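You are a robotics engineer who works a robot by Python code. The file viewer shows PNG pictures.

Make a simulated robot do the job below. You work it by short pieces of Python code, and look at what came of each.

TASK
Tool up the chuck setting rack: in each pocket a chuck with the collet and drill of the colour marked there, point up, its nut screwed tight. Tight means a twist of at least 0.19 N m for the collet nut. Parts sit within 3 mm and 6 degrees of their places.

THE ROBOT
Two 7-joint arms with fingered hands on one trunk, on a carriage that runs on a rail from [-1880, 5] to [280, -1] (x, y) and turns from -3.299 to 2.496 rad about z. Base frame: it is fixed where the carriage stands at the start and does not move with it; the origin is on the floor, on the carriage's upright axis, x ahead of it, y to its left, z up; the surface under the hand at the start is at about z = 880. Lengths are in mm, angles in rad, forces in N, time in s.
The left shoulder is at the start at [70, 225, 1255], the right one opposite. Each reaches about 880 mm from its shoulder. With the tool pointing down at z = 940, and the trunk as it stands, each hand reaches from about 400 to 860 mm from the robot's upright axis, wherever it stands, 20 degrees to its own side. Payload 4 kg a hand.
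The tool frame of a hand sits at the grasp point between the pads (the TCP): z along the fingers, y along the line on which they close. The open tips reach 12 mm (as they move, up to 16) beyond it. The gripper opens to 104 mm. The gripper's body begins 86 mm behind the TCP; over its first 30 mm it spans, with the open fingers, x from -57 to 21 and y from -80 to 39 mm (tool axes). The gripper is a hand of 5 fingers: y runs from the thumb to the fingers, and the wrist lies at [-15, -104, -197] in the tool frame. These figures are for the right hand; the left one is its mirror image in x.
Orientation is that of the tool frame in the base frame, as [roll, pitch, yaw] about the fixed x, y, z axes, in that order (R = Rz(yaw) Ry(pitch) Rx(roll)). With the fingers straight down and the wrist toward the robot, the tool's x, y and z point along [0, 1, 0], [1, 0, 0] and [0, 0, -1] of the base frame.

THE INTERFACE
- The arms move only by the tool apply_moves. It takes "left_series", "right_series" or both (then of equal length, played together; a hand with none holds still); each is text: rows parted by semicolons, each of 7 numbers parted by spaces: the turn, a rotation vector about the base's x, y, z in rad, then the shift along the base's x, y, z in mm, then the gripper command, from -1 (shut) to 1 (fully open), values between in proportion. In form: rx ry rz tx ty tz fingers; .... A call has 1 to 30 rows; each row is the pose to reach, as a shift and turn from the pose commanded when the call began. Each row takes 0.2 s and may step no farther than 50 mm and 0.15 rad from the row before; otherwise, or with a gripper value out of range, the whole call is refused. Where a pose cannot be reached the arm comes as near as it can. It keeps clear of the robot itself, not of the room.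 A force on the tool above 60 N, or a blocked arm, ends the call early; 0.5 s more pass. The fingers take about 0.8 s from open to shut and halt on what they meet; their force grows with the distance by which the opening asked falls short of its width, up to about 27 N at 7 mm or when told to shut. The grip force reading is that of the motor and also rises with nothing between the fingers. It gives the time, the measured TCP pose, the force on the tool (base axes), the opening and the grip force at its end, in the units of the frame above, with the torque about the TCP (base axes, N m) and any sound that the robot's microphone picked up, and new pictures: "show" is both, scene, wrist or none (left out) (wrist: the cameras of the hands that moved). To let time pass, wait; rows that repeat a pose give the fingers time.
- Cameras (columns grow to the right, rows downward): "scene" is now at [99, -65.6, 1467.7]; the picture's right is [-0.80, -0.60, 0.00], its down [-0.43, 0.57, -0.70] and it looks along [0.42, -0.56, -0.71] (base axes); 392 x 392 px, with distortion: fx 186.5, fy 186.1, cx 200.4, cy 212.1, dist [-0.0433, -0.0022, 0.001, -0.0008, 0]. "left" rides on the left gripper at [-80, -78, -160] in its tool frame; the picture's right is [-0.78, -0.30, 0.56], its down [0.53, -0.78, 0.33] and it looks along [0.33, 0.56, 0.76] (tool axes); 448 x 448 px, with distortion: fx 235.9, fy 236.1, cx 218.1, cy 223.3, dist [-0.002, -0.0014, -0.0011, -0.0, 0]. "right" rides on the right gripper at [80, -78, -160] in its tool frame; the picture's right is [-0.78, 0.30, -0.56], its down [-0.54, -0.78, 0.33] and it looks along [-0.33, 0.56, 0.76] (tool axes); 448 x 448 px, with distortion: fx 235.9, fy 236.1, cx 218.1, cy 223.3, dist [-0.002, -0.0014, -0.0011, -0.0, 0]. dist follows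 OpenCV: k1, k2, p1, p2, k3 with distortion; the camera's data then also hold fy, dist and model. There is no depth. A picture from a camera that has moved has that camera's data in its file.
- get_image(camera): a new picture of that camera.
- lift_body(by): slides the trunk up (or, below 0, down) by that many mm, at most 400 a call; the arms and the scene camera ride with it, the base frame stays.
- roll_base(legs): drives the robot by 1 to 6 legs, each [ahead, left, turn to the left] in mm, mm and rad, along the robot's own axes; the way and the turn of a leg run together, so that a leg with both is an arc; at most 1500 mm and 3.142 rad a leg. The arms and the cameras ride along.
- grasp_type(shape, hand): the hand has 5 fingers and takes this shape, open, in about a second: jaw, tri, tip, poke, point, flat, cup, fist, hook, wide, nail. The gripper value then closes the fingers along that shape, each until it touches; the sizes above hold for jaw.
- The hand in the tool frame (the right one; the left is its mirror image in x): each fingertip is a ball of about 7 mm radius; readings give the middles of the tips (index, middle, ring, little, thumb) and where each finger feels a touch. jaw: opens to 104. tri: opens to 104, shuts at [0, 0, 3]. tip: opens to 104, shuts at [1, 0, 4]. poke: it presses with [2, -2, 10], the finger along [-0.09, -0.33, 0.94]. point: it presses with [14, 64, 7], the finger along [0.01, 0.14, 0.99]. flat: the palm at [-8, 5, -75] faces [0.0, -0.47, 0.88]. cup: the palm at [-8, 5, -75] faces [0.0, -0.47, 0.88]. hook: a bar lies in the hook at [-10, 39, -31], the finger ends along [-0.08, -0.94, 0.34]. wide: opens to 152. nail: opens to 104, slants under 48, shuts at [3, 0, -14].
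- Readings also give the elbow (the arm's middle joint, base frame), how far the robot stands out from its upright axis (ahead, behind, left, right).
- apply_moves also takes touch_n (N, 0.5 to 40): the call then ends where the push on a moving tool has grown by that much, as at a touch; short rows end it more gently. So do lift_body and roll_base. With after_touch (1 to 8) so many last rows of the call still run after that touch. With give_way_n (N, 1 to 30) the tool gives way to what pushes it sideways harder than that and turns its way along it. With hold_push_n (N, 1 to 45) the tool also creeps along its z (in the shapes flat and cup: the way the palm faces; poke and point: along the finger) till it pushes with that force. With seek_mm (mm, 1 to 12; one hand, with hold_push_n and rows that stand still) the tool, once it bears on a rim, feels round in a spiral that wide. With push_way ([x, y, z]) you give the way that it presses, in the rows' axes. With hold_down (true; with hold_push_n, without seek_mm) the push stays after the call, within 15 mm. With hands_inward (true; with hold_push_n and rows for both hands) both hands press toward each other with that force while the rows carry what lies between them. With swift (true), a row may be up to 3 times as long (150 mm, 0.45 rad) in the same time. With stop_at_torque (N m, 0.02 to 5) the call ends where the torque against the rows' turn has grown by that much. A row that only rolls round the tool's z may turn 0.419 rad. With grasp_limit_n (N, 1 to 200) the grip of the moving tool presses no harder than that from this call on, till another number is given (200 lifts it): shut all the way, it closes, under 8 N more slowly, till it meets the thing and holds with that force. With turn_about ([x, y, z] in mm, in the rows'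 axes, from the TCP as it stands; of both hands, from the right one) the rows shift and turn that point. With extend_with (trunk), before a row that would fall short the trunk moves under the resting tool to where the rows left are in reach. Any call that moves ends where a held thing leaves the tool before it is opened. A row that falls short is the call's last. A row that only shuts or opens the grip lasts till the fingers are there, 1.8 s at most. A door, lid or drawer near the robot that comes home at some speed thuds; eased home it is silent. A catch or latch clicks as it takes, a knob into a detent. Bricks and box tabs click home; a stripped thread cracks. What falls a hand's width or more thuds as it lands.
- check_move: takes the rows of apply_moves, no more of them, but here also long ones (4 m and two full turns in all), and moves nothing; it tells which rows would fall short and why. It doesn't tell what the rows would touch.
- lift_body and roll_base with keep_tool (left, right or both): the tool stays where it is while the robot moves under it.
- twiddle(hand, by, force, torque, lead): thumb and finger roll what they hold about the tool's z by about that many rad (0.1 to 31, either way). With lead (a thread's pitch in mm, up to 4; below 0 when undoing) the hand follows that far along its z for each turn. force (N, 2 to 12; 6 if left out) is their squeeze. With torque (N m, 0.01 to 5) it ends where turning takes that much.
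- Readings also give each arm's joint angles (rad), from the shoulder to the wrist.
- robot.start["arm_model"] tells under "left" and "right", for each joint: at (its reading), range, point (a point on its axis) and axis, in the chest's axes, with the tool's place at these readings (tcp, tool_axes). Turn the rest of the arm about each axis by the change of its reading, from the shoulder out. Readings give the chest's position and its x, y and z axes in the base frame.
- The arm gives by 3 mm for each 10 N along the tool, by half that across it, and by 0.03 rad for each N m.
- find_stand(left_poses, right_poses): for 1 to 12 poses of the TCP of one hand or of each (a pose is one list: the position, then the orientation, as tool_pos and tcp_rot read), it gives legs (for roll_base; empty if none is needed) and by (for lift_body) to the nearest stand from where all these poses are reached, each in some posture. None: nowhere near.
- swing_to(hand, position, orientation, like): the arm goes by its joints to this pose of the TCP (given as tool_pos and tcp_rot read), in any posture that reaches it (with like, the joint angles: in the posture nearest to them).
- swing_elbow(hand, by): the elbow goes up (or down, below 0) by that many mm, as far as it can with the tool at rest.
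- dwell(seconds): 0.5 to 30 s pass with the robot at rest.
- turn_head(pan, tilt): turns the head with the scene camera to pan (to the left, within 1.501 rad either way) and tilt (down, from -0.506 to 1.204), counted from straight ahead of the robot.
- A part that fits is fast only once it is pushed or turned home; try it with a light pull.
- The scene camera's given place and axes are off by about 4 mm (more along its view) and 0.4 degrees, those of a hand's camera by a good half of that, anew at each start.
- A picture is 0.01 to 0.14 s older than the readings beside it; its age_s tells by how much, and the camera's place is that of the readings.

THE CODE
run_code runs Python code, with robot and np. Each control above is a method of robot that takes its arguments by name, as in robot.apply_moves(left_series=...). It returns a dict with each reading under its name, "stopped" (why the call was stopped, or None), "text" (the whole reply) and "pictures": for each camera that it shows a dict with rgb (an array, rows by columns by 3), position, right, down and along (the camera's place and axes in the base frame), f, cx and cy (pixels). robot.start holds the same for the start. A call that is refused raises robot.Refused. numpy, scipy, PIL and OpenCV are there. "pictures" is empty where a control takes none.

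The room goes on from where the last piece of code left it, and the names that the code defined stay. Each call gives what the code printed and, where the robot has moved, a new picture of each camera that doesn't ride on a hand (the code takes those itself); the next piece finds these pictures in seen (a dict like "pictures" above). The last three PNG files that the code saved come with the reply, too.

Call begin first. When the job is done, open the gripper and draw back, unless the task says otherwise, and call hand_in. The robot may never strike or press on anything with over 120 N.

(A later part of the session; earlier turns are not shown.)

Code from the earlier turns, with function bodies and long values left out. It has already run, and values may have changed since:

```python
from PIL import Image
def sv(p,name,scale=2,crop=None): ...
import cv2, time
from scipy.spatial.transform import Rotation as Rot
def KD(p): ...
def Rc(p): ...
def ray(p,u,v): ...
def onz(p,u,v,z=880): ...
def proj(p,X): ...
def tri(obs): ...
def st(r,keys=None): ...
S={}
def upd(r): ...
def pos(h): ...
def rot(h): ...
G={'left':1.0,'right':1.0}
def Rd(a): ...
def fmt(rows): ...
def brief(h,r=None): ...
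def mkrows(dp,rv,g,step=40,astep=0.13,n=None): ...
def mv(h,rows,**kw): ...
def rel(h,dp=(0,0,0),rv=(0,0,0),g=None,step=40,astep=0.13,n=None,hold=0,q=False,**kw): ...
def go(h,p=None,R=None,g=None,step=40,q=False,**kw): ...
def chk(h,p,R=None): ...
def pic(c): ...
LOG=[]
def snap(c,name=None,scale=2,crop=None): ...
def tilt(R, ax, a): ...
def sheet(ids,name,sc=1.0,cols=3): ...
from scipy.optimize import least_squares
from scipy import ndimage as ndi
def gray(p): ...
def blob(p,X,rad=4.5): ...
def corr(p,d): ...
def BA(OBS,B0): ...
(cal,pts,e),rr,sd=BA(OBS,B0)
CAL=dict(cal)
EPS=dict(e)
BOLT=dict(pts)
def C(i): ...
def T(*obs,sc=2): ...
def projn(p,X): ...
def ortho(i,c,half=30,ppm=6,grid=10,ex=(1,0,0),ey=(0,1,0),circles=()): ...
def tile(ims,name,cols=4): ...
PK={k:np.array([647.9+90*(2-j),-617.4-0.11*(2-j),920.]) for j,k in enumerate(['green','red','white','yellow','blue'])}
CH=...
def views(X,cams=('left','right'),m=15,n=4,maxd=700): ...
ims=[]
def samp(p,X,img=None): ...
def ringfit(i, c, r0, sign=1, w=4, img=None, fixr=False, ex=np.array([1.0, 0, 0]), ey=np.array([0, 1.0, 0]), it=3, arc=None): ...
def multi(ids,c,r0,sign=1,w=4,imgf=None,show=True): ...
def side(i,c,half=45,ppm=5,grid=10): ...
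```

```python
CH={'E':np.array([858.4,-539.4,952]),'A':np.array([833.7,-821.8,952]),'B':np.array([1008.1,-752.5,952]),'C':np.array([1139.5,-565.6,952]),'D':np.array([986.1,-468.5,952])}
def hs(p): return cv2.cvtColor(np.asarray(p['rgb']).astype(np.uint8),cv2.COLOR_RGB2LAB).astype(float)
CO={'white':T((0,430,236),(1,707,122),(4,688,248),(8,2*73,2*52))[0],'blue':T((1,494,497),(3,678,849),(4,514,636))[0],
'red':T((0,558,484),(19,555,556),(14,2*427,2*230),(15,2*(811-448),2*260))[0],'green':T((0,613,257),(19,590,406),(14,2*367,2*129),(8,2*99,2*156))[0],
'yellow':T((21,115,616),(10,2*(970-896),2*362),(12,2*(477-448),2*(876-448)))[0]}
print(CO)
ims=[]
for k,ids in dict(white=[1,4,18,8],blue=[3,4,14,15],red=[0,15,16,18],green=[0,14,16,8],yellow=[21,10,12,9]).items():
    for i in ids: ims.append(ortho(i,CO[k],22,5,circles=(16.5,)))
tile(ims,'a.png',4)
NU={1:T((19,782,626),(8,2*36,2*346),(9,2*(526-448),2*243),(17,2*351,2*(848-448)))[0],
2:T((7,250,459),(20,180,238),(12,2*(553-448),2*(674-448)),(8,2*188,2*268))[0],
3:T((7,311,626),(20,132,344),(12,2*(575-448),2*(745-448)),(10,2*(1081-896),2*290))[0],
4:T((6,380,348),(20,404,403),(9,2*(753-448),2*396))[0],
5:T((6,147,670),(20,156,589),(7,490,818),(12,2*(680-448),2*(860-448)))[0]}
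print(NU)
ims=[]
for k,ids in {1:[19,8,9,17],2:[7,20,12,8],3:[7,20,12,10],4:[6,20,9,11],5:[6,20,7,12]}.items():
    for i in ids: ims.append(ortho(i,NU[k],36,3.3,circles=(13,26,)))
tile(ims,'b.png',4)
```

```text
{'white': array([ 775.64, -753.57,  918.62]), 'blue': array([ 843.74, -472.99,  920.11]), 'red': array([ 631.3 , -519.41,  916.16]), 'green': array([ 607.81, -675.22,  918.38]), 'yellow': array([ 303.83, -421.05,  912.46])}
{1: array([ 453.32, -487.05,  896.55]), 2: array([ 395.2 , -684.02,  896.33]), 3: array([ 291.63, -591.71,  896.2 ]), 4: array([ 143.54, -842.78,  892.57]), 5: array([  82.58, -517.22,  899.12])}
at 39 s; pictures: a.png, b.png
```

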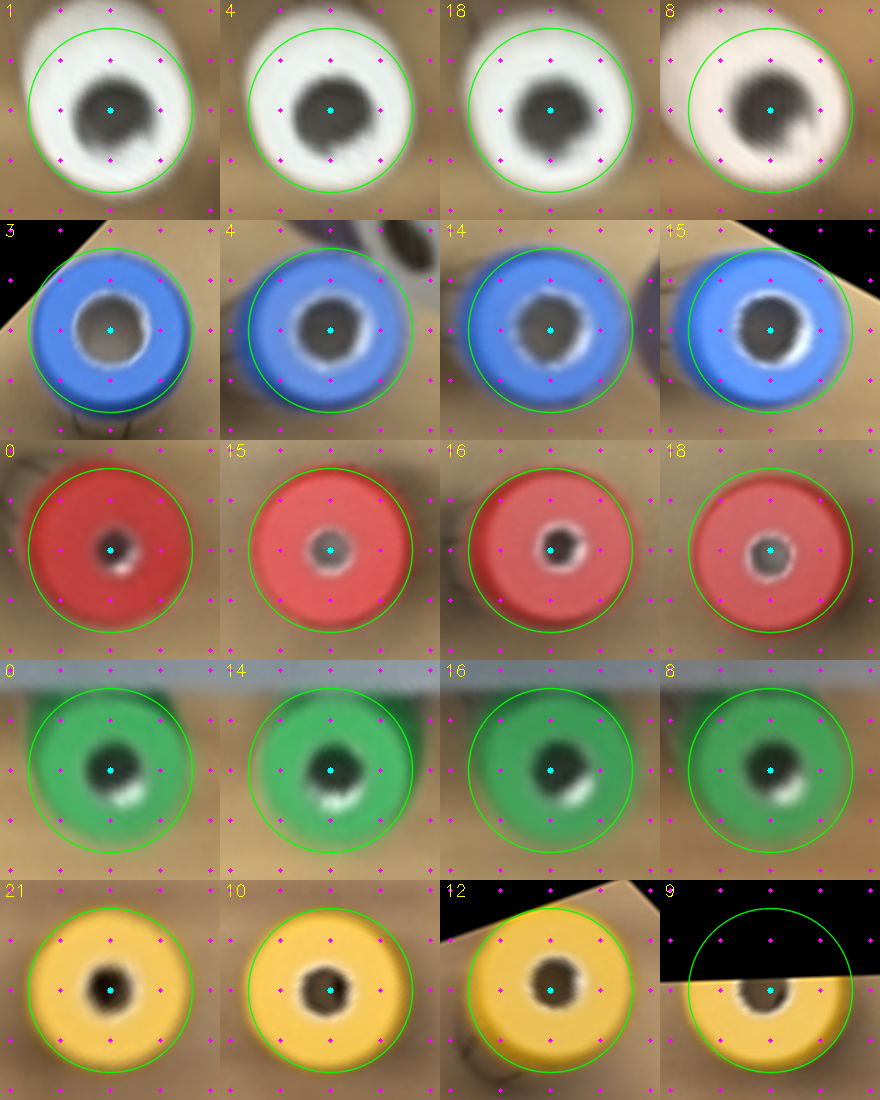

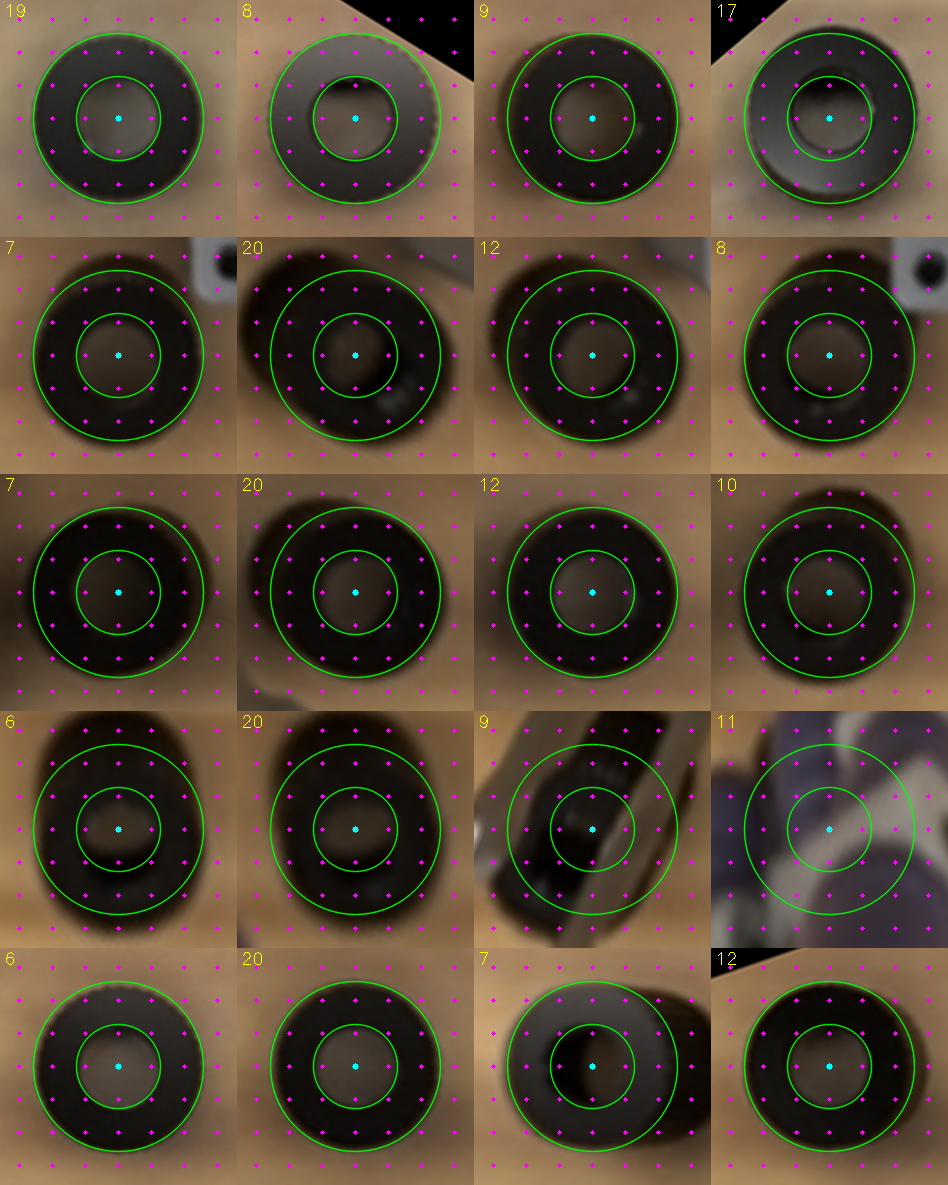

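```python
xs=207.0
ims=[ortho(i,[xs,-637,980],160,2.6,20,ex=(0,-1,0),ey=(0,0,1)) for i in (20,11)]
ims=[ortho(i,[xs,-637,980],160,4,20,ex=(0,-1,0),ey=(0,0,1)) for i in (9,)]
tile(ims,'a.png',1)
print('tips')
print('yellow',T((21,193,854),(20,96,400),(7,445,787),(10,2*(1115-896),2*374)))
print('white',T((20,190,352),(6,85,352),(7,516,691),(10,2*(1166-896),2*345)))
print('red',T((20,242,373),(6,174,363),(21,343,884),(8,2*281,2*387),(9,2*(691-448),2*425)))
print('blue',T((20,321,326),(6,268,268),(9,2*(760-448),2*416)))
print('green',T((20,363,324),(6,318,257),(7,532,476),(9,2*(772-448),2*393)))
for k in 'ABC':
    for nm,tl in [('vert',0),('t.3',0.3),('t.5',.5),('t.8',.8)]:
        d=CH[k][:2]-[280,0]; a=np.arctan2(d[1],d[0])
        for da in (0,):
            R=Rot.from_rotvec(tl*np.array([np.sin(a),-np.cos(a),0]))*Rd(a+da)
            P=[list(CH[k]+[0,0,dz])+list(R.as_euler('xyz')) for dz in (-15,40)]
            r=robot.find_stand(left_poses=P); print(k,nm,da,r['text'].replace('\n',' | '))
```

```text
tips
yellow (array([ 207.34, -525.94,  996.11]), [[0.6, -0.7], [-0.2, 0.0], [-0.0, -0.7], [0.1, 1.1]])
white (array([ 206.18, -580.54, 1038.35]), [[0.1, -0.4], [-0.4, 1.3], [-0.7, 0.1], [1.0, -0.4]])
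red (array([ 206.98, -636.95,  972.28]), [[0.8, 0.1], [-0.0, -0.5], [0.0, -0.7], [-0.6, 1.1], [0.3, -0.0]])
blue (array([ 207.02, -691.52, 1029.41]), [[0.3, -0.4], [-0.7, 1.1], [0.6, -0.2]])
green (array([ 206.36, -745.5 , 1012.15]), [[-0.2, 0.2], [-0.5, 0.4], [0.2, -0.3], [0.6, -0.2]])
A vert 0 legs: None | by: None
A t.3 0 legs: [[0.0, 0.0, -1.047]] | by: -100.0
A t.5 0 legs: [[0.0, 0.0, -1.047]] | by: -100.0
A t.8 0 legs: [[0.0, 0.0, -1.047]] | by: -200.0
B vert 0 legs: None | by: None
B t.3 0 legs: None | by: None
B t.5 0 legs: None | by: None
B t.8 0 legs: [[0.0, 0.0, -1.047]] | by: -200.0
C vert 0 legs: None | by: None
C t.3 0 legs: None | by: None
C t.5 0 legs: [[0.0, 0.0, -1.047]] | by: -200.0
C t.8 0 legs: [[0.0, 0.0, -0.524]] | by: -200.0
at 39 s; pictures: scene, a.png
```

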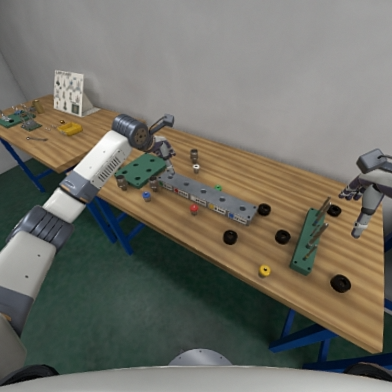

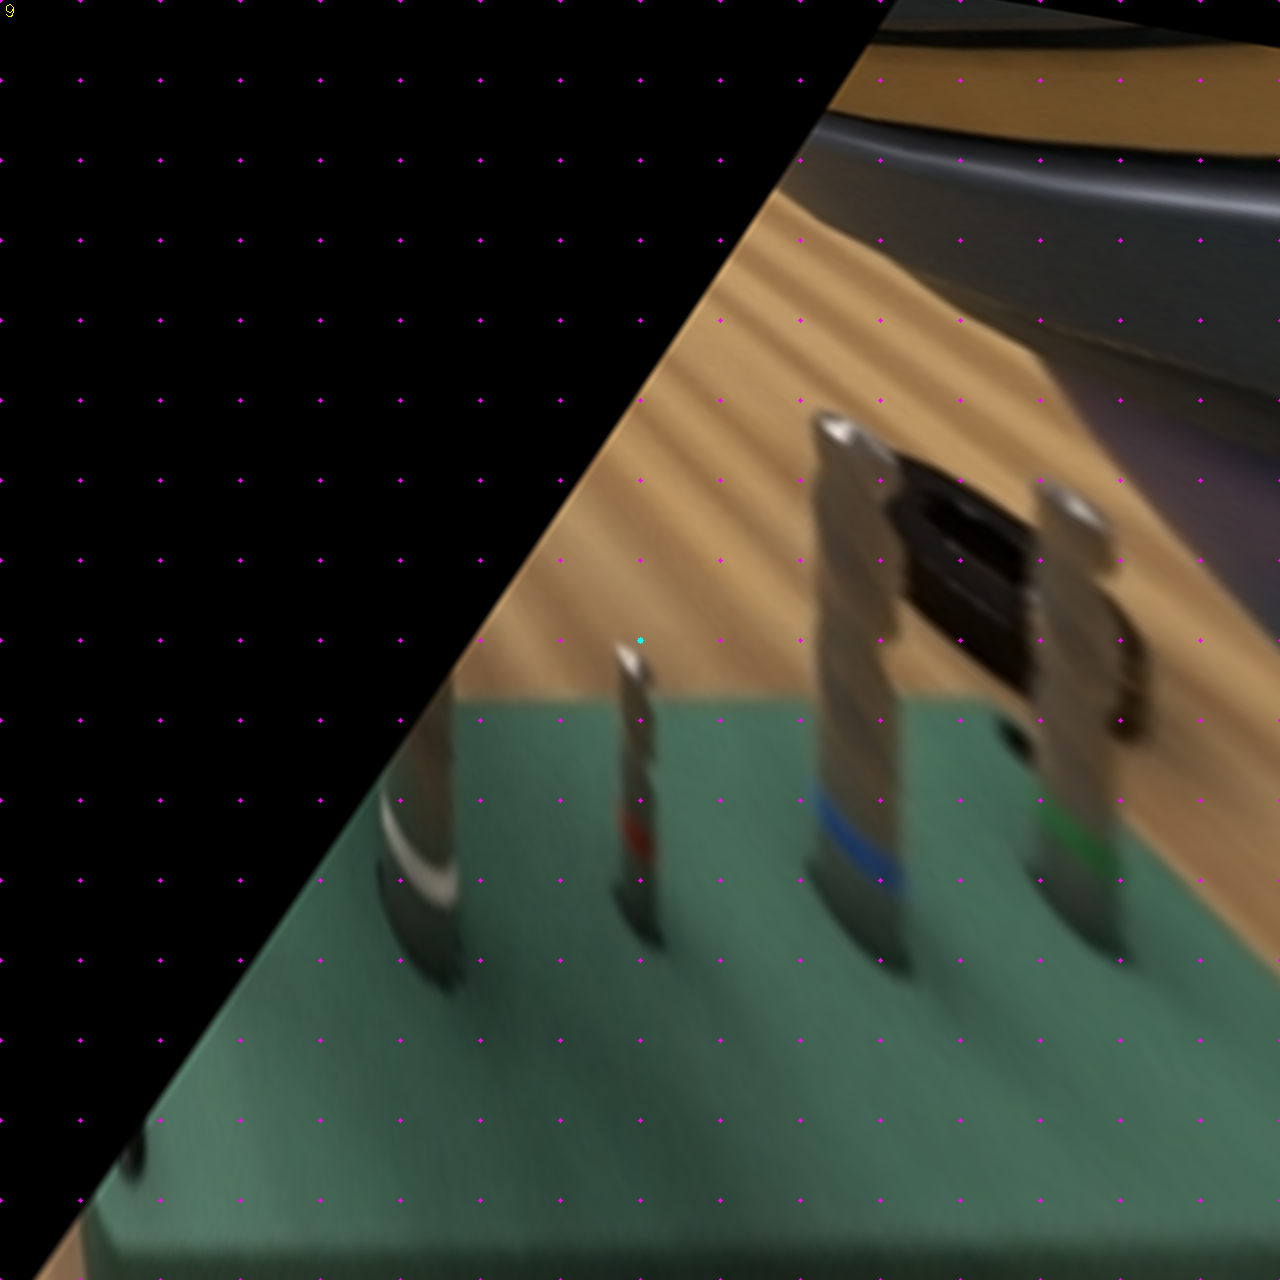

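```python
go('left',[760,-480,1130],Rd(-1.0))
for sh in ['tip','nail','tri']:
    r=upd(robot.grasp_type(shape=sh,hand='left')); G['left']=1
    print(sh,S['left_grip_width'],S['left_fingertips'])
    for g in (0.3,0,-0.3,-0.6,-1):
        rel('left',g=g,q=True); print('  ',g,S['left_grip_width'],S['left_fingertips'])
        if g==0: snap('left',sh+'.png',1.5)
print(r['text'])
```

```text
[left] t=40.1 pos=[759.7, -480.1, 1130.7] rot=[3.138, -0.008, 0.578] F=[0.1, 0.0, 0.2] T=[0.01, -0.02, -0.01] w=103.7 gf=0.0 stop=None {}
tip 103.2 [[-1.1, 57.0, 3.5], [9.5, -4.2, -46.4], [25.1, -7.0, -52.3], [36.9, -8.9, -56.6], [0.3, -58.9, 2.5]]
   0.3 68.5 [[-0.7, 40.8, 4.4], [9.0, -3.2, -46.7], [25.8, -7.5, -54.7], [36.4, -7.6, -62.0], [0.2, -42.0, 2.6]]
   0 49.7 [[0.5, 32.4, 3.3], [9.0, -3.2, -46.7], [25.8, -7.5, -54.7], [36.1, -8.6, -60.9], [0.6, -32.6, 2.4]]
pic 22 left [ 649.  -460.2 1288.9]
   -0.3 35.0 [[0.9, 25.2, 4.1], [9.0, -3.2, -46.7], [25.8, -7.5, -54.7], [35.6, -7.5, -62.5], [-0.1, -26.3, 2.6]]
   -0.6 16.8 [[-0.9, 13.3, 4.1], [9.0, -3.2, -46.7], [25.3, -7.6, -56.0], [36.9, -7.8, -61.8], [-1.4, -14.8, 3.3]]
   -1 0.1 [[-1.9, 2.2, 3.6], [9.1, -3.8, -48.8], [25.2, -7.3, -56.7], [37.2, -8.4, -63.0], [1.3, -5.8, 1.9]]
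nail 94.6 [[0.5, 51.7, 3.1], [9.6, -4.8, -47.7], [24.6, -6.7, -55.8], [36.5, -7.7, -63.0], [0.0, -54.3, 2.7]]
   0.3 69.9 [[-0.5, 26.3, 1.6], [8.8, -4.3, -50.7], [24.9, -7.1, -58.2], [36.2, -7.7, -64.2], [-0.8, -28.2, 1.9]]
   0 52.2 [[-0.2, 32.5, -11.3], [9.0, -4.3, -47.4], [24.8, -7.8, -55.1], [36.2, -8.2, -62.2], [0.0, -34.1, -11.9]]
pic 23 left [ 649.  -460.2 1289. ]
   -0.3 34.4 [[-2.4, 23.7, -13.9], [9.0, -4.3, -47.4], [24.8, -7.8, -55.1], [37.2, -8.2, -61.5], [-1.3, -25.4, -15.2]]
   -0.6 20.3 [[-2.7, 16.7, -14.2], [9.0, -4.3, -47.4], [24.8, -7.8, -55.1], [36.0, -8.0, -62.1], [-2.0, -18.1, -15.9]]
   -1 0.2 [[-4.8, 3.8, -13.9], [9.4, -4.0, -48.1], [25.4, -7.2, -55.6], [37.2, -8.6, -61.7], [-3.0, -5.9, -15.1]]
tri 95.5 [[-7.4, 56.2, 4.1], [8.7, 56.3, 4.4], [25.4, -7.2, -55.6], [36.2, -8.2, -61.9], [0.4, -53.8, 3.5]]
   0.3 58.3 [[-7.9, 38.0, 3.4], [8.8, 37.6, 2.5], [25.8, -6.9, -57.3], [35.6, -9.0, -63.8], [-0.8, -33.4, 3.0]]
   0 49.8 [[-9.0, 33.1, 3.7], [9.3, 33.2, 4.1], [24.2, -7.0, -54.8], [36.3, -7.7, -62.0], [-0.8, -33.4, 3.0]]
pic 24 left [ 649.  -460.2 1288.9]
   -0.3 34.5 [[-8.3, 25.4, 3.5], [9.4, 25.4, 3.6], [24.2, -7.0, -54.8], [36.7, -8.6, -60.5], [0.0, -26.5, 3.1]]
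   -0.6 20.9 [[-8.2, 17.2, 3.7], [9.5, 16.8, 3.7], [24.2, -7.0, -54.8], [36.8, -8.4, -62.2], [0.2, -17.6, 3.0]]
   -1 0.0 [[-7.7, 2.9, 4.7], [8.8, 2.6, 3.0], [24.6, -7.2, -56.8], [35.7, -7.9, -62.7], [0.3, -4.4, 2.7]]
t: 56.6
left_tool_pos: [759.8, -480.6, 1130.5]
left_tcp_rot: [3.139, -0.004, 0.574]
left_ft_force: [0.2, -0.5, -0.3]
left_torque: [0.0, -0.03, -0.03]
left_grip_width: 95.5
left_grasp_force: 0.2
left_shape: tri
left_fingertips: [[-7.4, 56.2, 4.1], [8.7, 56.3, 4.4], [25.4, -7.2, -55.6], [36.2, -8.2, -61.9], [0.4, -53.8, 3.5]]
left_joint angles: [1.307, 0.508, -0.934, 1.538, 0.801, -1.609, 0.757]
left_elbow: [785.5, -107.9, 1186.1]
right_tool_pos: [201.8, -522.3, 1151.3]
right_tcp_rot: [-3.138, -0.001, 0.269]
right_ft_force: [-0.2, 0.3, -0.6]
right_torque: [-0.01, -0.01, -0.01]
right_grip_width: 103.7
right_grasp_force: 0.1
right_shape: jaw
right_fingertips: [[6.1, 58.2, 2.6], [-11.1, 59.8, 4.2], [-27.9, 58.7, -0.4], [-43.2, 57.3, -18.9], [0.1, -59.2, 2.0]]
right_joint angles: [0.187, 1.902, 0.072, 2.435, 1.377, -1.246, 1.255]
right_elbow: [-154.3, -353.2, 1366.7]
trunk travel left (down, up): [-747.0, 193.0]
robot x, y, heading: [273.2, -1.1, -0.995]
stands out: [743.0, 1389.0, 457.0, 2061.0]
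chest position: [269.6, -0.3, 1251.5]
chest axes: [[0.5391, -0.8423, 0.0], [0.8423, 0.5391, 0.0], [0.0, 0.0, 1.0]]
head pan, tilt: [0.0, 0.85]
at 63 s; pictures: scene, tip.png, nail.png, tri.png
```

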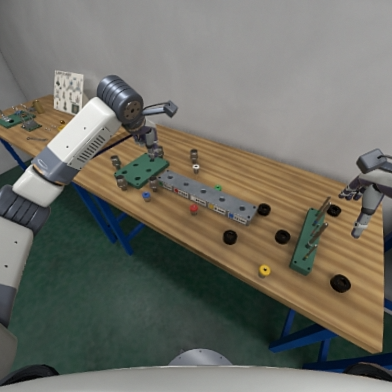

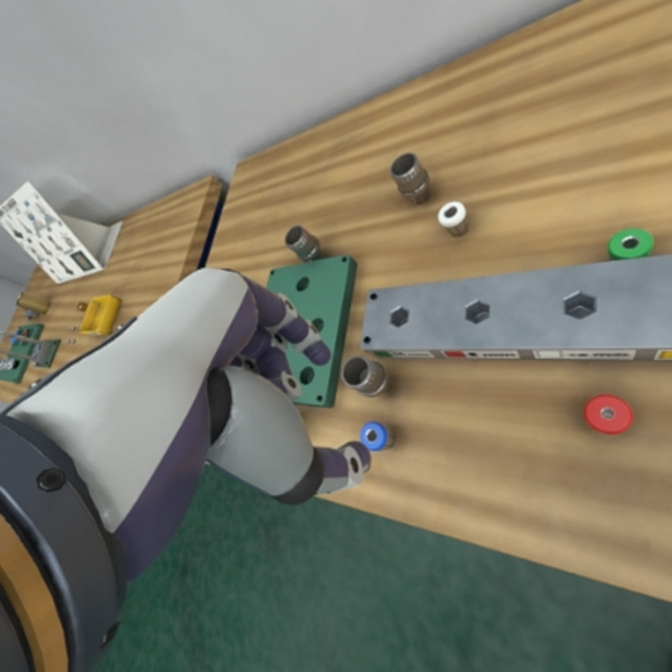

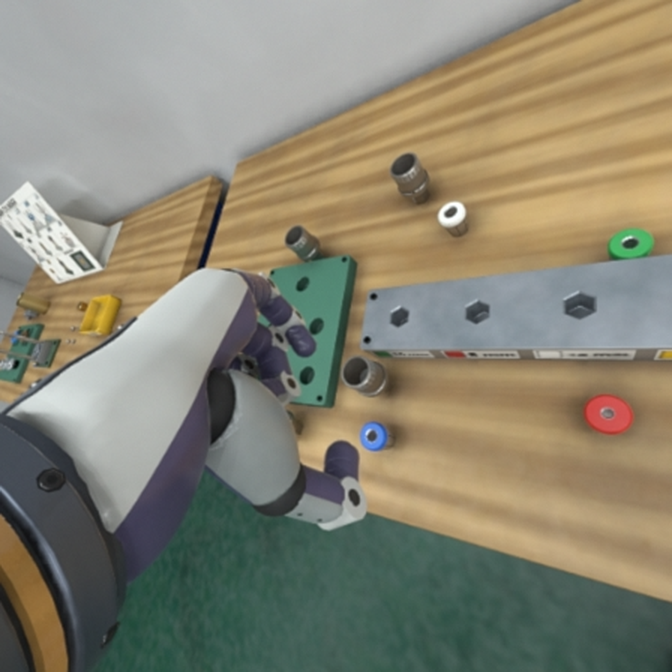

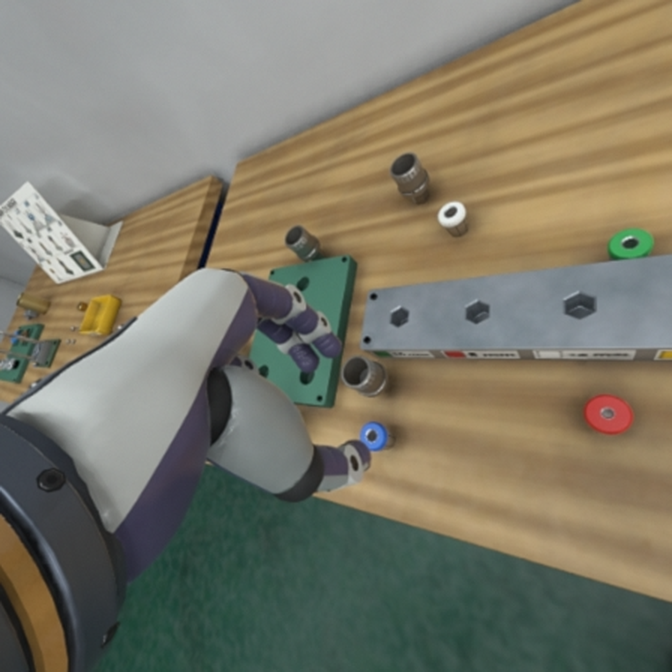

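```python
AM=robot.start['arm_model']
def fk(h,q):
    m=AM[h]; R=np.eye(3); t=np.zeros(3); pts=[]; axs=[]
    for j in range(7):
        p=np.array(m['point'][j]); a=np.array(m['axis'][j]); a=a/np.linalg.norm(a)
        pts.append(R@p+t); axs.append(R@a)
        Rj=cv2.Rodrigues(a*(q[j]-m['at'][j]))[0]
        t=t+R@(p-Rj@p); R=R@Rj
    return R@np.array(m['tcp'])+t, R@np.array(m['tool_axes']).T, np.array(pts), np.array(axs)
def chest(head=None,z=None,x=None):
    if head is None: return np.array(S['chest position'],float),np.array(S['chest axes']).T
    return np.array([S['chest position'][0] if x is None else x,0,z]),Rot.from_rotvec([0,0,head]).as_matrix()
def ik(h,p,R,ch=None,q0=None,mar=0.08):
    c,Rch=ch or chest()
    pc=Rch.T@(np.array(p)-c); Rt=Rch.T@R.as_matrix()
    lim=np.array(AM[h]['range']); lo=lim[:,0]+mar; hi=lim[:,1]-mar
    q=np.clip(np.array(S[h+'_joint angles'] if q0 is None else q0,float),lo,hi)
    for it in range(80):
        tp,tR,P,A=fk(h,q)
        e=np.r_[pc-tp,200*cv2.Rodrigues(Rt@tR.T)[0].ravel()]
        if np.linalg.norm(e)<0.2: break
        J=np.vstack([np.cross(A,tp-P).T,200*A.T])
        free=np.ones(7,bool)
        for k in range(3):
            Jf=J*free; dq=Jf.T@np.linalg.solve(Jf@Jf.T+100*np.eye(6),e)
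            hit=((q<=lo)&(dq<0))|((q>=hi)&(dq>0))
            if not hit.any(): break
            free&=~hit
        dq*=min(1,0.3/max(1e-9,np.abs(dq).max())); q=np.clip(q+dq,lo,hi)
    return q,np.linalg.norm(e),(Rch@P.T).T+c
c_,R_=chest(); tp,tR,P,A=fk('left',S['left_joint angles']); print(R_@tp+c_,pos('left'),R_@P[3]+c_,S['left_elbow'])
def Rt(a,ty=0,tx=0): # heading of tool y, tilt about tool y (horizontal), then about tool x
    return tilt(tilt(Rd(a),'y',ty),'x',tx)
for k in 'ABC':
  for head in (-1.8,-2.1):
    for ty in (-0.8,-0.6,0.6,0.8):
        best=[]
        for z in (1000,1075,1150):
            for a in np.arange(-2.6,0.8,0.2):
                q,e_,P=ik('left',CH[k]+[0,0,-15],Rt(a,ty),chest(head,z,279),q0=[1.5,0.3,-0.9,0.6,0.7,-1,0.5],mar=0.05)
                best.append((round(e_,1) if e_>0.5 else 0,-q[3],z,round(a,1),np.round(q,2)))
        best.sort(key=lambda b:b[:2]); print(k,head,ty,best[0])
```

```text
[ 759.13 -480.05 1130.01] [ 759.8 -480.6 1130.5] [ 784.67 -106.84 1183.54] [785.5, -107.9, 1186.1]
A -1.8 -0.8 (0, np.float64(-0.9767444577159781), 1075, np.float64(-0.2), array([ 1.01,  1.05, -0.55,  0.98,  0.49, -0.99,  1.7 ]))
A -1.8 -0.6 (0, np.float64(-0.796215614759302), 1075, np.float64(-0.2), array([ 1.2 ,  0.96, -0.64,  0.8 ,  0.47, -1.14,  1.5 ]))
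A -1.8 0.6 (0, np.float64(-0.5958270116790325), 1075, np.float64(-1.8), array([ 1.42,  0.92, -0.94,  0.6 ,  0.87, -0.94, -0.56]))
A -1.8 0.8 (0, np.float64(-0.8496096525223366), 1075, np.float64(-2.0), array([ 1.3 ,  1.06, -0.98,  0.85,  0.91, -0.81, -0.65]))
A -2.1 -0.8 (0, np.float64(-1.1535376799861359), 1075, np.float64(0.0), array([ 0.57,  1.65, -0.72,  1.15,  0.78, -0.94,  2.27]))
A -2.1 -0.6 (0, np.float64(-1.0058594522430233), 1075, np.float64(-0.2), array([ 0.64,  1.58, -0.6 ,  1.01,  0.95, -0.98,  1.71]))
A -2.1 0.6 (0, np.float64(-0.8660475096793276), 1075, np.float64(-1.8), array([ 1.07,  1.48, -0.84,  0.87,  1.1 , -0.91, -0.47]))
A -2.1 0.8 (0, np.float64(-1.0445270370285196), 1075, np.float64(-2.0), array([ 0.98,  1.61, -0.99,  1.04,  1.18, -0.66, -0.54]))
B -1.8 -0.8 (0, np.float64(-0.6322126709500303), 1075, np.float64(0.0), array([ 1.07,  1.15, -0.5 ,  0.63,  0.56, -0.84,  1.52]))
B -1.8 -0.6 (0, np.float64(-0.15161678038402276), 1075, np.float64(0.0), array([ 1.51,  0.97, -0.63,  0.15,  0.39, -0.85,  1.23]))
B -1.8 0.6 (np.float64(19.0), np.float64(-0.38491), 1075, np.float64(-1.6), array([ 1.39,  1.03, -0.59,  0.38,  0.69, -0.87, -0.78]))
B -1.8 0.8 (0, np.float64(-0.3841799890277379), 1075, np.float64(-1.8), array([ 1.4 ,  1.08, -0.89,  0.38,  1.04, -0.71, -1.04]))
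B -2.1 -0.8 (0, np.float64(-0.757828564576663), 1075, np.float64(0.2), array([ 0.65,  1.7 , -0.97,  0.76,  1.07, -0.72,  2.08]))
B -2.1 -0.6 (0, np.float64(-0.4728034134346653), 1075, np.float64(0.0), array([ 0.81,  1.54, -0.62,  0.47,  1.02, -0.86,  1.35]))
B -2.1 0.6 (np.float64(6.0), np.float64(-0.12115437684576764), 1075, np.float64(-1.6), array([ 1.57,  1.35, -0.68,  0.12,  0.82, -0.8 , -1.04]))
B -2.1 0.8 (0, np.float64(-0.5593478775545165), 1075, np.float64(-1.6), array([ 1.03,  1.55, -0.93,  0.56,  1.13, -0.68, -0.61]))
C -1.8 -0.8 (0, np.float64(-0.9116494686197715), 1075, np.float64(0.4), array([ 0.62,  1.67, -0.83,  0.91,  0.92, -0.81,  2.15]))
C -1.8 -0.6 (0, np.float64(-0.7050328161655515), 1075, np.float64(0.2), array([ 0.72,  1.56, -0.61,  0.71,  1.01, -0.9 ,  1.5 ]))
C -1.8 0.6 (0, np.float64(-0.46592797194742225), 1075, np.float64(-1.4), array([ 1.22,  1.4 , -0.73,  0.47,  1.05, -0.88, -0.79]))
C -1.8 0.8 (0, np.float64(-0.7598724757791351), 1075, np.float64(-1.4), array([ 1.03,  1.54, -0.94,  0.76,  1.03, -0.73, -0.46]))
C -2.1 -0.8 (0, np.float64(-0.8360132319346864), 1075, np.float64(0.4), array([ 0.8 ,  1.99, -1.67,  0.84,  1.49, -0.45,  2.13]))
C -2.1 -0.6 (0, np.float64(-0.6065851485664033), 1075, np.float64(0.4), array([ 0.94,  1.89, -1.52,  0.61,  1.53, -0.75,  1.69]))
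C -2.1 0.6 (0, np.float64(-0.2161483673760213), 1075, np.float64(-1.2), array([ 1.07,  1.7 , -1.16,  0.22,  1.59, -0.76, -0.74]))
C -2.1 0.8 (0, np.float64(-0.6783844553689701), 1075, np.float64(-1.4), array([ 1.16,  1.92, -1.55,  0.68,  1.61, -0.51, -0.63]))
at 63 s; pictures: none, as the robot has not moved
```

```python
print(chk('right',[180,-480,1290],Rd(-1.2)))
go('right',[180,-480,1290],Rd(-1.2))
r=upd(robot.roll_base(legs=[[0,0,-0.9]],keep_tool='left'))
print(r['text'])
snap('left','a.png')
```

```text
every row is in reach
right fingertips at the last pose, as now bent (base frame): [[206.0, -530.0, 1285.0], [190.0, -538.0, 1284.0], [174.0, -544.0, 1288.0], [160.0, -547.0, 1307.0], [158.0, -424.0, 1286.0]]
[right] t=64.2 pos=[180.1, -479.6, 1288.8] rot=[3.14, -0.001, 0.37] F=[-0.6, -0.6, -0.6] T=[0.03, -0.05, -0.03] w=103.7 gf=0.0 stop=None {}
t: 72.0
left_tool_pos: [758.3, -481.1, 1130.8]
left_tcp_rot: [3.14, 0.0, 0.566]
left_ft_force: [-0.1, 0.6, -1.0]
left_torque: [0.07, 0.01, 0.01]
left_grip_width: 0.0
left_grasp_force: 26.9
left_shape: tri
left_fingertips: [[-7.5, -0.9, 2.6], [10.3, -7.5, -2.6], [24.7, -4.5, -65.3], [37.0, -5.6, -69.6], [1.4, 13.0, -4.9]]
left_joint angles: [1.011, 2.26, -1.08, 2.107, 1.351, -1.019, 0.998]
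left_elbow: [773.8, -72.0, 1362.9]
right_tool_pos: [-160.8, -225.3, 1288.9]
right_tcp_rot: [3.139, -0.001, -0.535]
right_ft_force: [0.2, 0.3, 0.5]
right_torque: [0.0, -0.01, 0.02]
right_grip_width: 103.7
right_grasp_force: 0.0
right_shape: jaw
right_fingertips: [[6.1, 58.2, 2.6], [-11.1, 59.8, 4.2], [-27.9, 58.7, -0.4], [-43.2, 57.3, -18.9], [0.1, -59.2, 2.0]]
right_joint angles: [0.485, 2.011, 0.255, 2.279, 1.871, -1.436, 0.935]
right_elbow: [-235.2, 153.4, 1393.8]
trunk travel left (down, up): [-746.0, 194.0]
robot x, y, heading: [269.2, -1.7, -1.907]
stands out: [888.0, 228.0, 675.0, 2283.0]
chest position: [268.7, -1.6, 1251.6]
chest axes: [[-0.3267, -0.9451, 0.0], [0.9451, -0.3267, 0.0], [0.0, 0.0, 1.0]]
head pan, tilt: [0.0, 0.85]
pic 25 left [ 648.3 -459.1 1289. ]
at 72 s; pictures: scene, a.png
```

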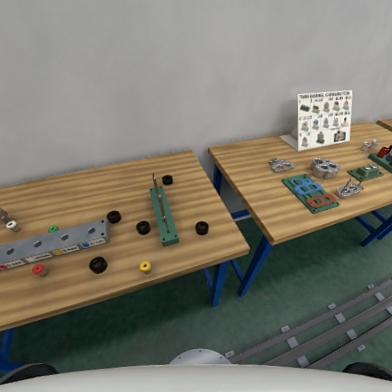

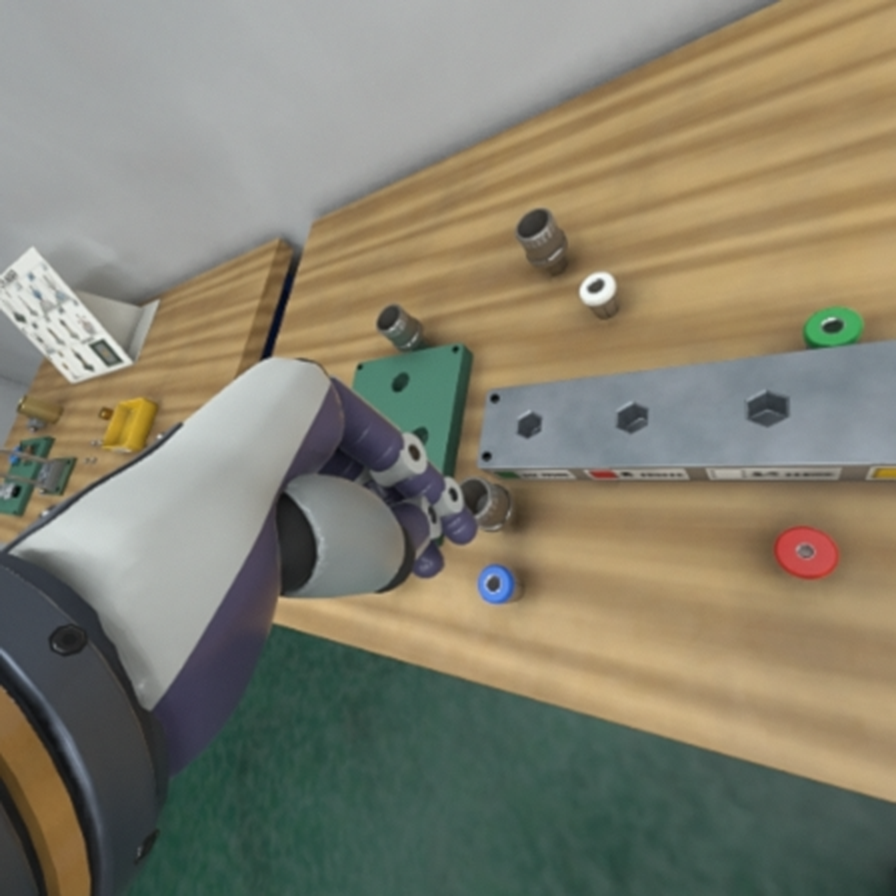

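```python
def gw(w): return float(np.clip(w/52.-1,-1,1))
rel('left',g=gw(66),hold=2)
r=upd(robot.roll_base(legs=[[-3.3,9.5,0]],keep_tool='left'))
r=upd(robot.lift_body(by=-110,keep_tool='left')); print(S['chest position'],S['left_elbow'],S['stopped'])
upd(robot.turn_head(pan=0.75,tilt=0.75))
def goto(h,p,R=None,tol=0.8,**kw):
    r=go(h,p,R,q=True,**kw)
    if r['stopped'] is None and (np.linalg.norm(pos(h)-p)>tol or (R is not None and (R*rot(h).inv()).magnitude()>0.012)):
        if np.linalg.norm(pos(h)-p)<6: r=go(h,p,R,q=True)
        else: print('SHORT',pos(h)-p)
    brief(h,r); return r
goto('left',CH['E']+[0,0,35],Rd(-0.9))
print(S['left_fingertips'],S['left_elbow'],S['left_joint angles'])
p=snap('left','a.png')
print(ringfit(-1,CH['E'],16.3))
for k in BOLT:
    c=blob(C(-1),BOLT[k])
    if c is not None: print(k,onz(C(-1),*c,BOLT[k][2])-BOLT[k])
```

```text
[left] t=75.8 pos=[758.3, -481.1, 1130.9] rot=[3.14, 0.0, 0.566] F=[-0.1, -0.7, 0.7] T=[0.02, 0.02, 0.0] w=66.5 gf=0.0 stop=None {}
[279.1, -0.7, 1142.4] [774.9, -76.7, 1272.6] None
[left] t=82.9 pos=[858.7, -539.8, 987.3] rot=[3.141, -0.002, 0.667] F=[-0.1, 0.3, 0.6] T=[-0.02, -0.04, -0.01] w=66.5 gf=0.2 stop=None {}
[[-9.4, 39.8, 4.2], [9.4, 39.6, 4.6], [24.5, -6.9, -55.3], [36.1, -7.8, -61.5], [-1.0, -41.2, 3.6]] [796.5, -135.6, 1234.7] [0.934, 2.075, -1.136, 1.731, 1.337, -0.934, 0.908]
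pic 26 left [ 746.6 -529.2 1146.4]
(array([ 857.78, -539.53,  952.  ]), 16.34, 0.09, 67)
p1 [-0.49 -0.57  0.  ]
p2 [ 0.45 -0.77  0.  ]
r1 [-0.49 -0.29  0.  ]
r2 [-0.46 -0.2   0.  ]
at 83 s; pictures: scene, a.png
```

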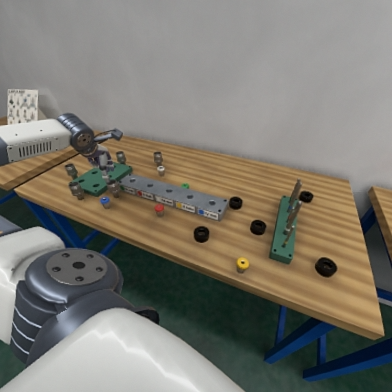

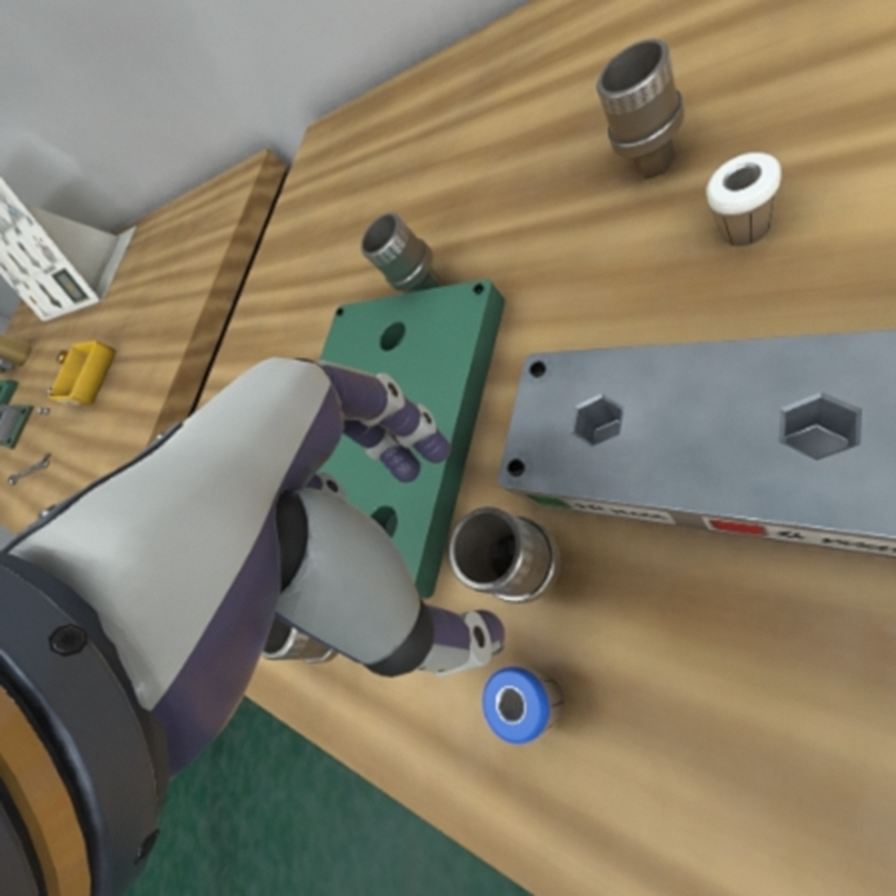

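```python
r=go('left',[858.1,-539.5,940],touch_n=3,step=15)
goto('left',[858.1,-539.5,940],Rd(-0.9))
snap('left','a.png',3,(150,150,350,350))
rel('left',g=gw(48),hold=1); print(S['left_fingertips'])
r=rel('left',g=-1,hold=2,grasp_limit_n=5); print(r['text'])
snap('left','b.png',3,(150,150,350,350))
print(ringfit(-1,CH['E'],16.3))
```

```text
[left] t=85.3 pos=[857.8, -540.7, 939.5] rot=[3.141, -0.002, 0.667] F=[-0.3, 0.3, -0.5] T=[0.0, 0.0, -0.02] w=66.5 gf=0.1 stop=None {}
[left] t=86.8 pos=[856.9, -539.8, 940.6] rot=[-3.14, 0.007, 0.669] F=[-0.5, 0.7, 0.6] T=[0.03, 0.01, -0.03] w=66.5 gf=0.1 stop=None {}
pic 27 left [ 746.6 -528.9 1099.9]
[left] t=88.4 pos=[856.8, -539.8, 940.6] rot=[-3.14, 0.007, 0.669] F=[-0.2, -0.6, 0.3] T=[-0.05, -0.01, -0.04] w=47.2 gf=0.1 stop=None {}
[[-8.5, 31.3, 4.4], [8.7, 30.3, 4.4], [24.5, -6.9, -55.3], [35.7, -7.8, -61.2], [0.9, -30.6, 2.8]]
[left] t=89.9 pos=[856.7, -539.9, 940.8] rot=[-3.14, 0.007, 0.669] F=[0.8, -0.1, 0.5] T=[-0.04, -0.03, 0.01] w=31.8 gf=5.3 stop=None {'left_touch': [[-7.1, 16.9, 4.4], [8.4, 18.6, 4.1], None, None, [0.8, -19.9, 2.0]]}
t: 89.9
left_tool_pos: [856.7, -539.9, 940.8]
left_tcp_rot: [-3.14, 0.007, 0.669]
left_ft_force: [0.8, -0.1, 0.5]
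left_mean force: [0.04, -0.1, 0.17]
left_torque: [-0.04, -0.03, 0.01]
left_grip_width: 31.8
left_grasp_force: 5.3
left_shape: tri
left_fingertips: [[-9.2, 22.3, 4.1], [8.9, 23.7, 3.4], [24.7, -7.5, -60.4], [36.4, -7.4, -67.3], [0.3, -24.9, 2.9]]
left_touch: [[-7.1, 16.9, 4.4], [8.4, 18.6, 4.1], -, -, [0.8, -19.9, 2.0]]
left_joint angles: [0.923, 2.047, -1.25, 1.74, 1.262, -0.824, 0.997]
left_elbow: [800.6, -141.0, 1229.1]
right_tool_pos: [-152.1, -226.4, 1178.3]
right_tcp_rot: [3.139, 0.001, -0.535]
right_ft_force: [0.5, 0.9, 0.4]
right_mean force: [0.12, 0.05, 0.12]
right_torque: [0.0, -0.02, -0.02]
right_grip_width: 103.7
right_grasp_force: 0.1
right_shape: jaw
right_fingertips: [[6.1, 58.2, 2.6], [-11.1, 59.8, 4.2], [-27.9, 58.7, -0.4], [-43.2, 57.3, -18.9], [0.1, -59.2, 2.0]]
right_joint angles: [0.485, 2.011, 0.255, 2.281, 1.869, -1.436, 0.935]
right_elbow: [-225.7, 158.1, 1282.7]
left joints allow a turn about the tool's z of: [2.443, -1.571]
trunk travel left (down, up): [-636.0, 304.0]
robot x, y, heading: [278.0, -2.4, -1.903]
stands out: [890.0, 228.0, 783.0, 2292.0]
chest position: [279.1, -0.8, 1142.5]
chest axes: [[-0.3267, -0.9451, -0.0001], [0.9451, -0.3267, -0.0001], [0.0, -0.0001, 1.0]]
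head pan, tilt: [0.75, 0.752]
pic 28 left [ 746.6 -528.9 1100.1]
(array([ 857.03, -538.61,  952.  ]), 18.97, 0.13, 36)
at 90 s; pictures: scene, a.png, b.png
```

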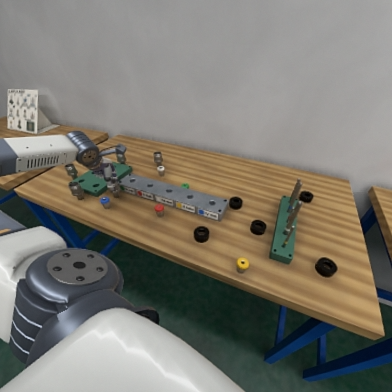

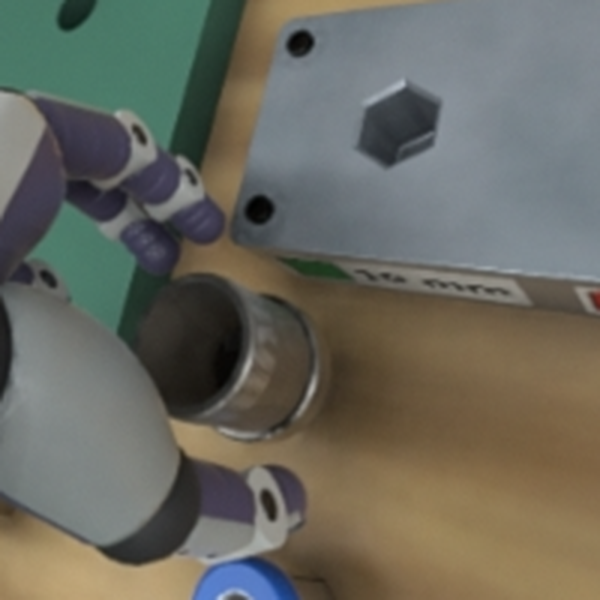

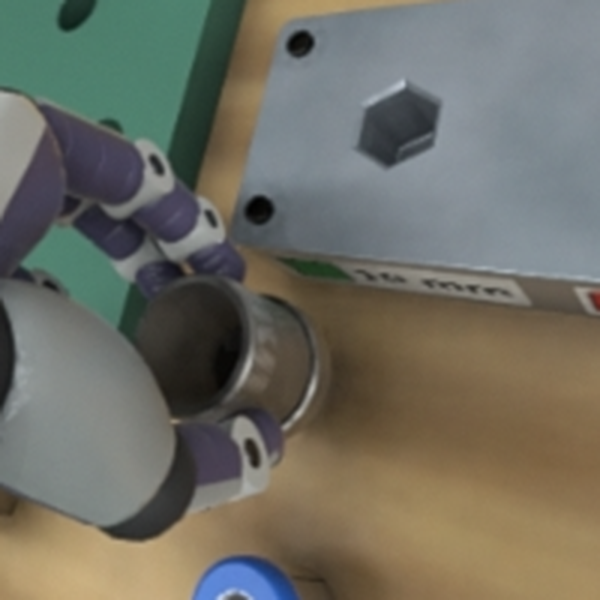

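```python
rel('left',g=-1,hold=1,grasp_limit_n=15)
pg=snap('left')
rel('left',[0,0,20],step=7); 
rel('left',[0,0,55],step=20,hold=3); print(S['left_mean force'],S['left_fingertips'])
snap('left','a.png',3,(150,150,350,350))
print(chk('left',PK['blue']+[0,0,95],Rd(-1.2)))
goto('left',PK['blue']+[0,0,95],Rd(-1.2),step=30)
goto('left',PK['blue']+[0,0,70],Rd(-1.2),step=15)
snap('left','b.png',2)
print(S['left_joint angles'],S['left_elbow'])
```

```text
[left] t=90.7 pos=[856.8, -539.8, 940.3] rot=[-3.138, 0.007, 0.669] F=[1.0, 1.1, 0.2] T=[0.0, 0.01, 0.0] w=31.9 gf=15.0 stop=None {'left_touch': [[-8.0, 17.5, 3.3], [7.2, 18.4, 4.4], None, None, [1.3, -19.1, 2.7]]}
pic 29 left [ 746.6 -528.9 1099.6]
[left] t=91.8 pos=[856.8, -541.4, 960.8] rot=[-3.138, 0.008, 0.669] F=[0.4, -0.9, -4.0] T=[0.02, -0.01, -0.04] w=31.5 gf=14.5 stop=None {'left_touch': [[-8.9, 17.1, 3.8], [8.0, 17.6, 3.3], None, None, [0.6, -19.1, 3.0]]}
[left] t=93.3 pos=[857.1, -539.4, 1016.1] rot=[-3.138, 0.007, 0.669] F=[0.8, 0.1, -4.5] T=[0.02, 0.0, 0.02] w=31.4 gf=15.4 stop=None {'left_touch': [[-7.8, 17.3, 3.4], [6.8, 18.9, 4.3], None, None, [0.3, -18.5, 2.3]]}
[0.01, -0.04, -3.72] [[-9.3, 22.1, 4.6], [8.7, 22.5, 3.7], [25.1, -5.6, -65.0], [36.9, -6.2, -69.9], [-0.8, -24.3, 2.5]]
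pic 30 left [ 746.7 -530.  1177.4]
every row is in reach
left fingertips at the last pose, as now bent (base frame): [[468.0, -641.0, 1011.0], [484.0, -635.0, 1011.0], [490.0, -604.0, 1080.0], [501.0, -600.0, 1085.0], [459.0, -596.0, 1012.0]]
[left] t=97.3 pos=[468.5, -616.4, 1016.0] rot=[3.133, 0.001, 0.366] F=[0.9, 0.3, -5.1] T=[-0.02, 0.02, 0.01] w=30.8 gf=15.7 stop=None {'left_touch': [[-8.5, 17.3, 4.7], [8.5, 18.0, 4.5], None, None, [0.9, -18.8, 2.9]]}
[left] t=98.8 pos=[469.0, -618.6, 989.7] rot=[-3.14, 0.003, 0.374] F=[0.7, -0.6, -4.8] T=[0.0, 0.03, 0.0] w=30.8 gf=14.9 stop=None {'left_touch': [[-8.0, 17.4, 4.0], [7.9, 17.5, 4.8], None, None, [0.9, -19.4, 3.5]]}
pic 31 left [ 365.1 -575.  1148.4]
[0.981, 1.107, -0.693, 2.047, 0.813, -1.866, 1.278] [701.6, -376.1, 1057.2]
at 99 s; pictures: scene, a.png, b.png
```

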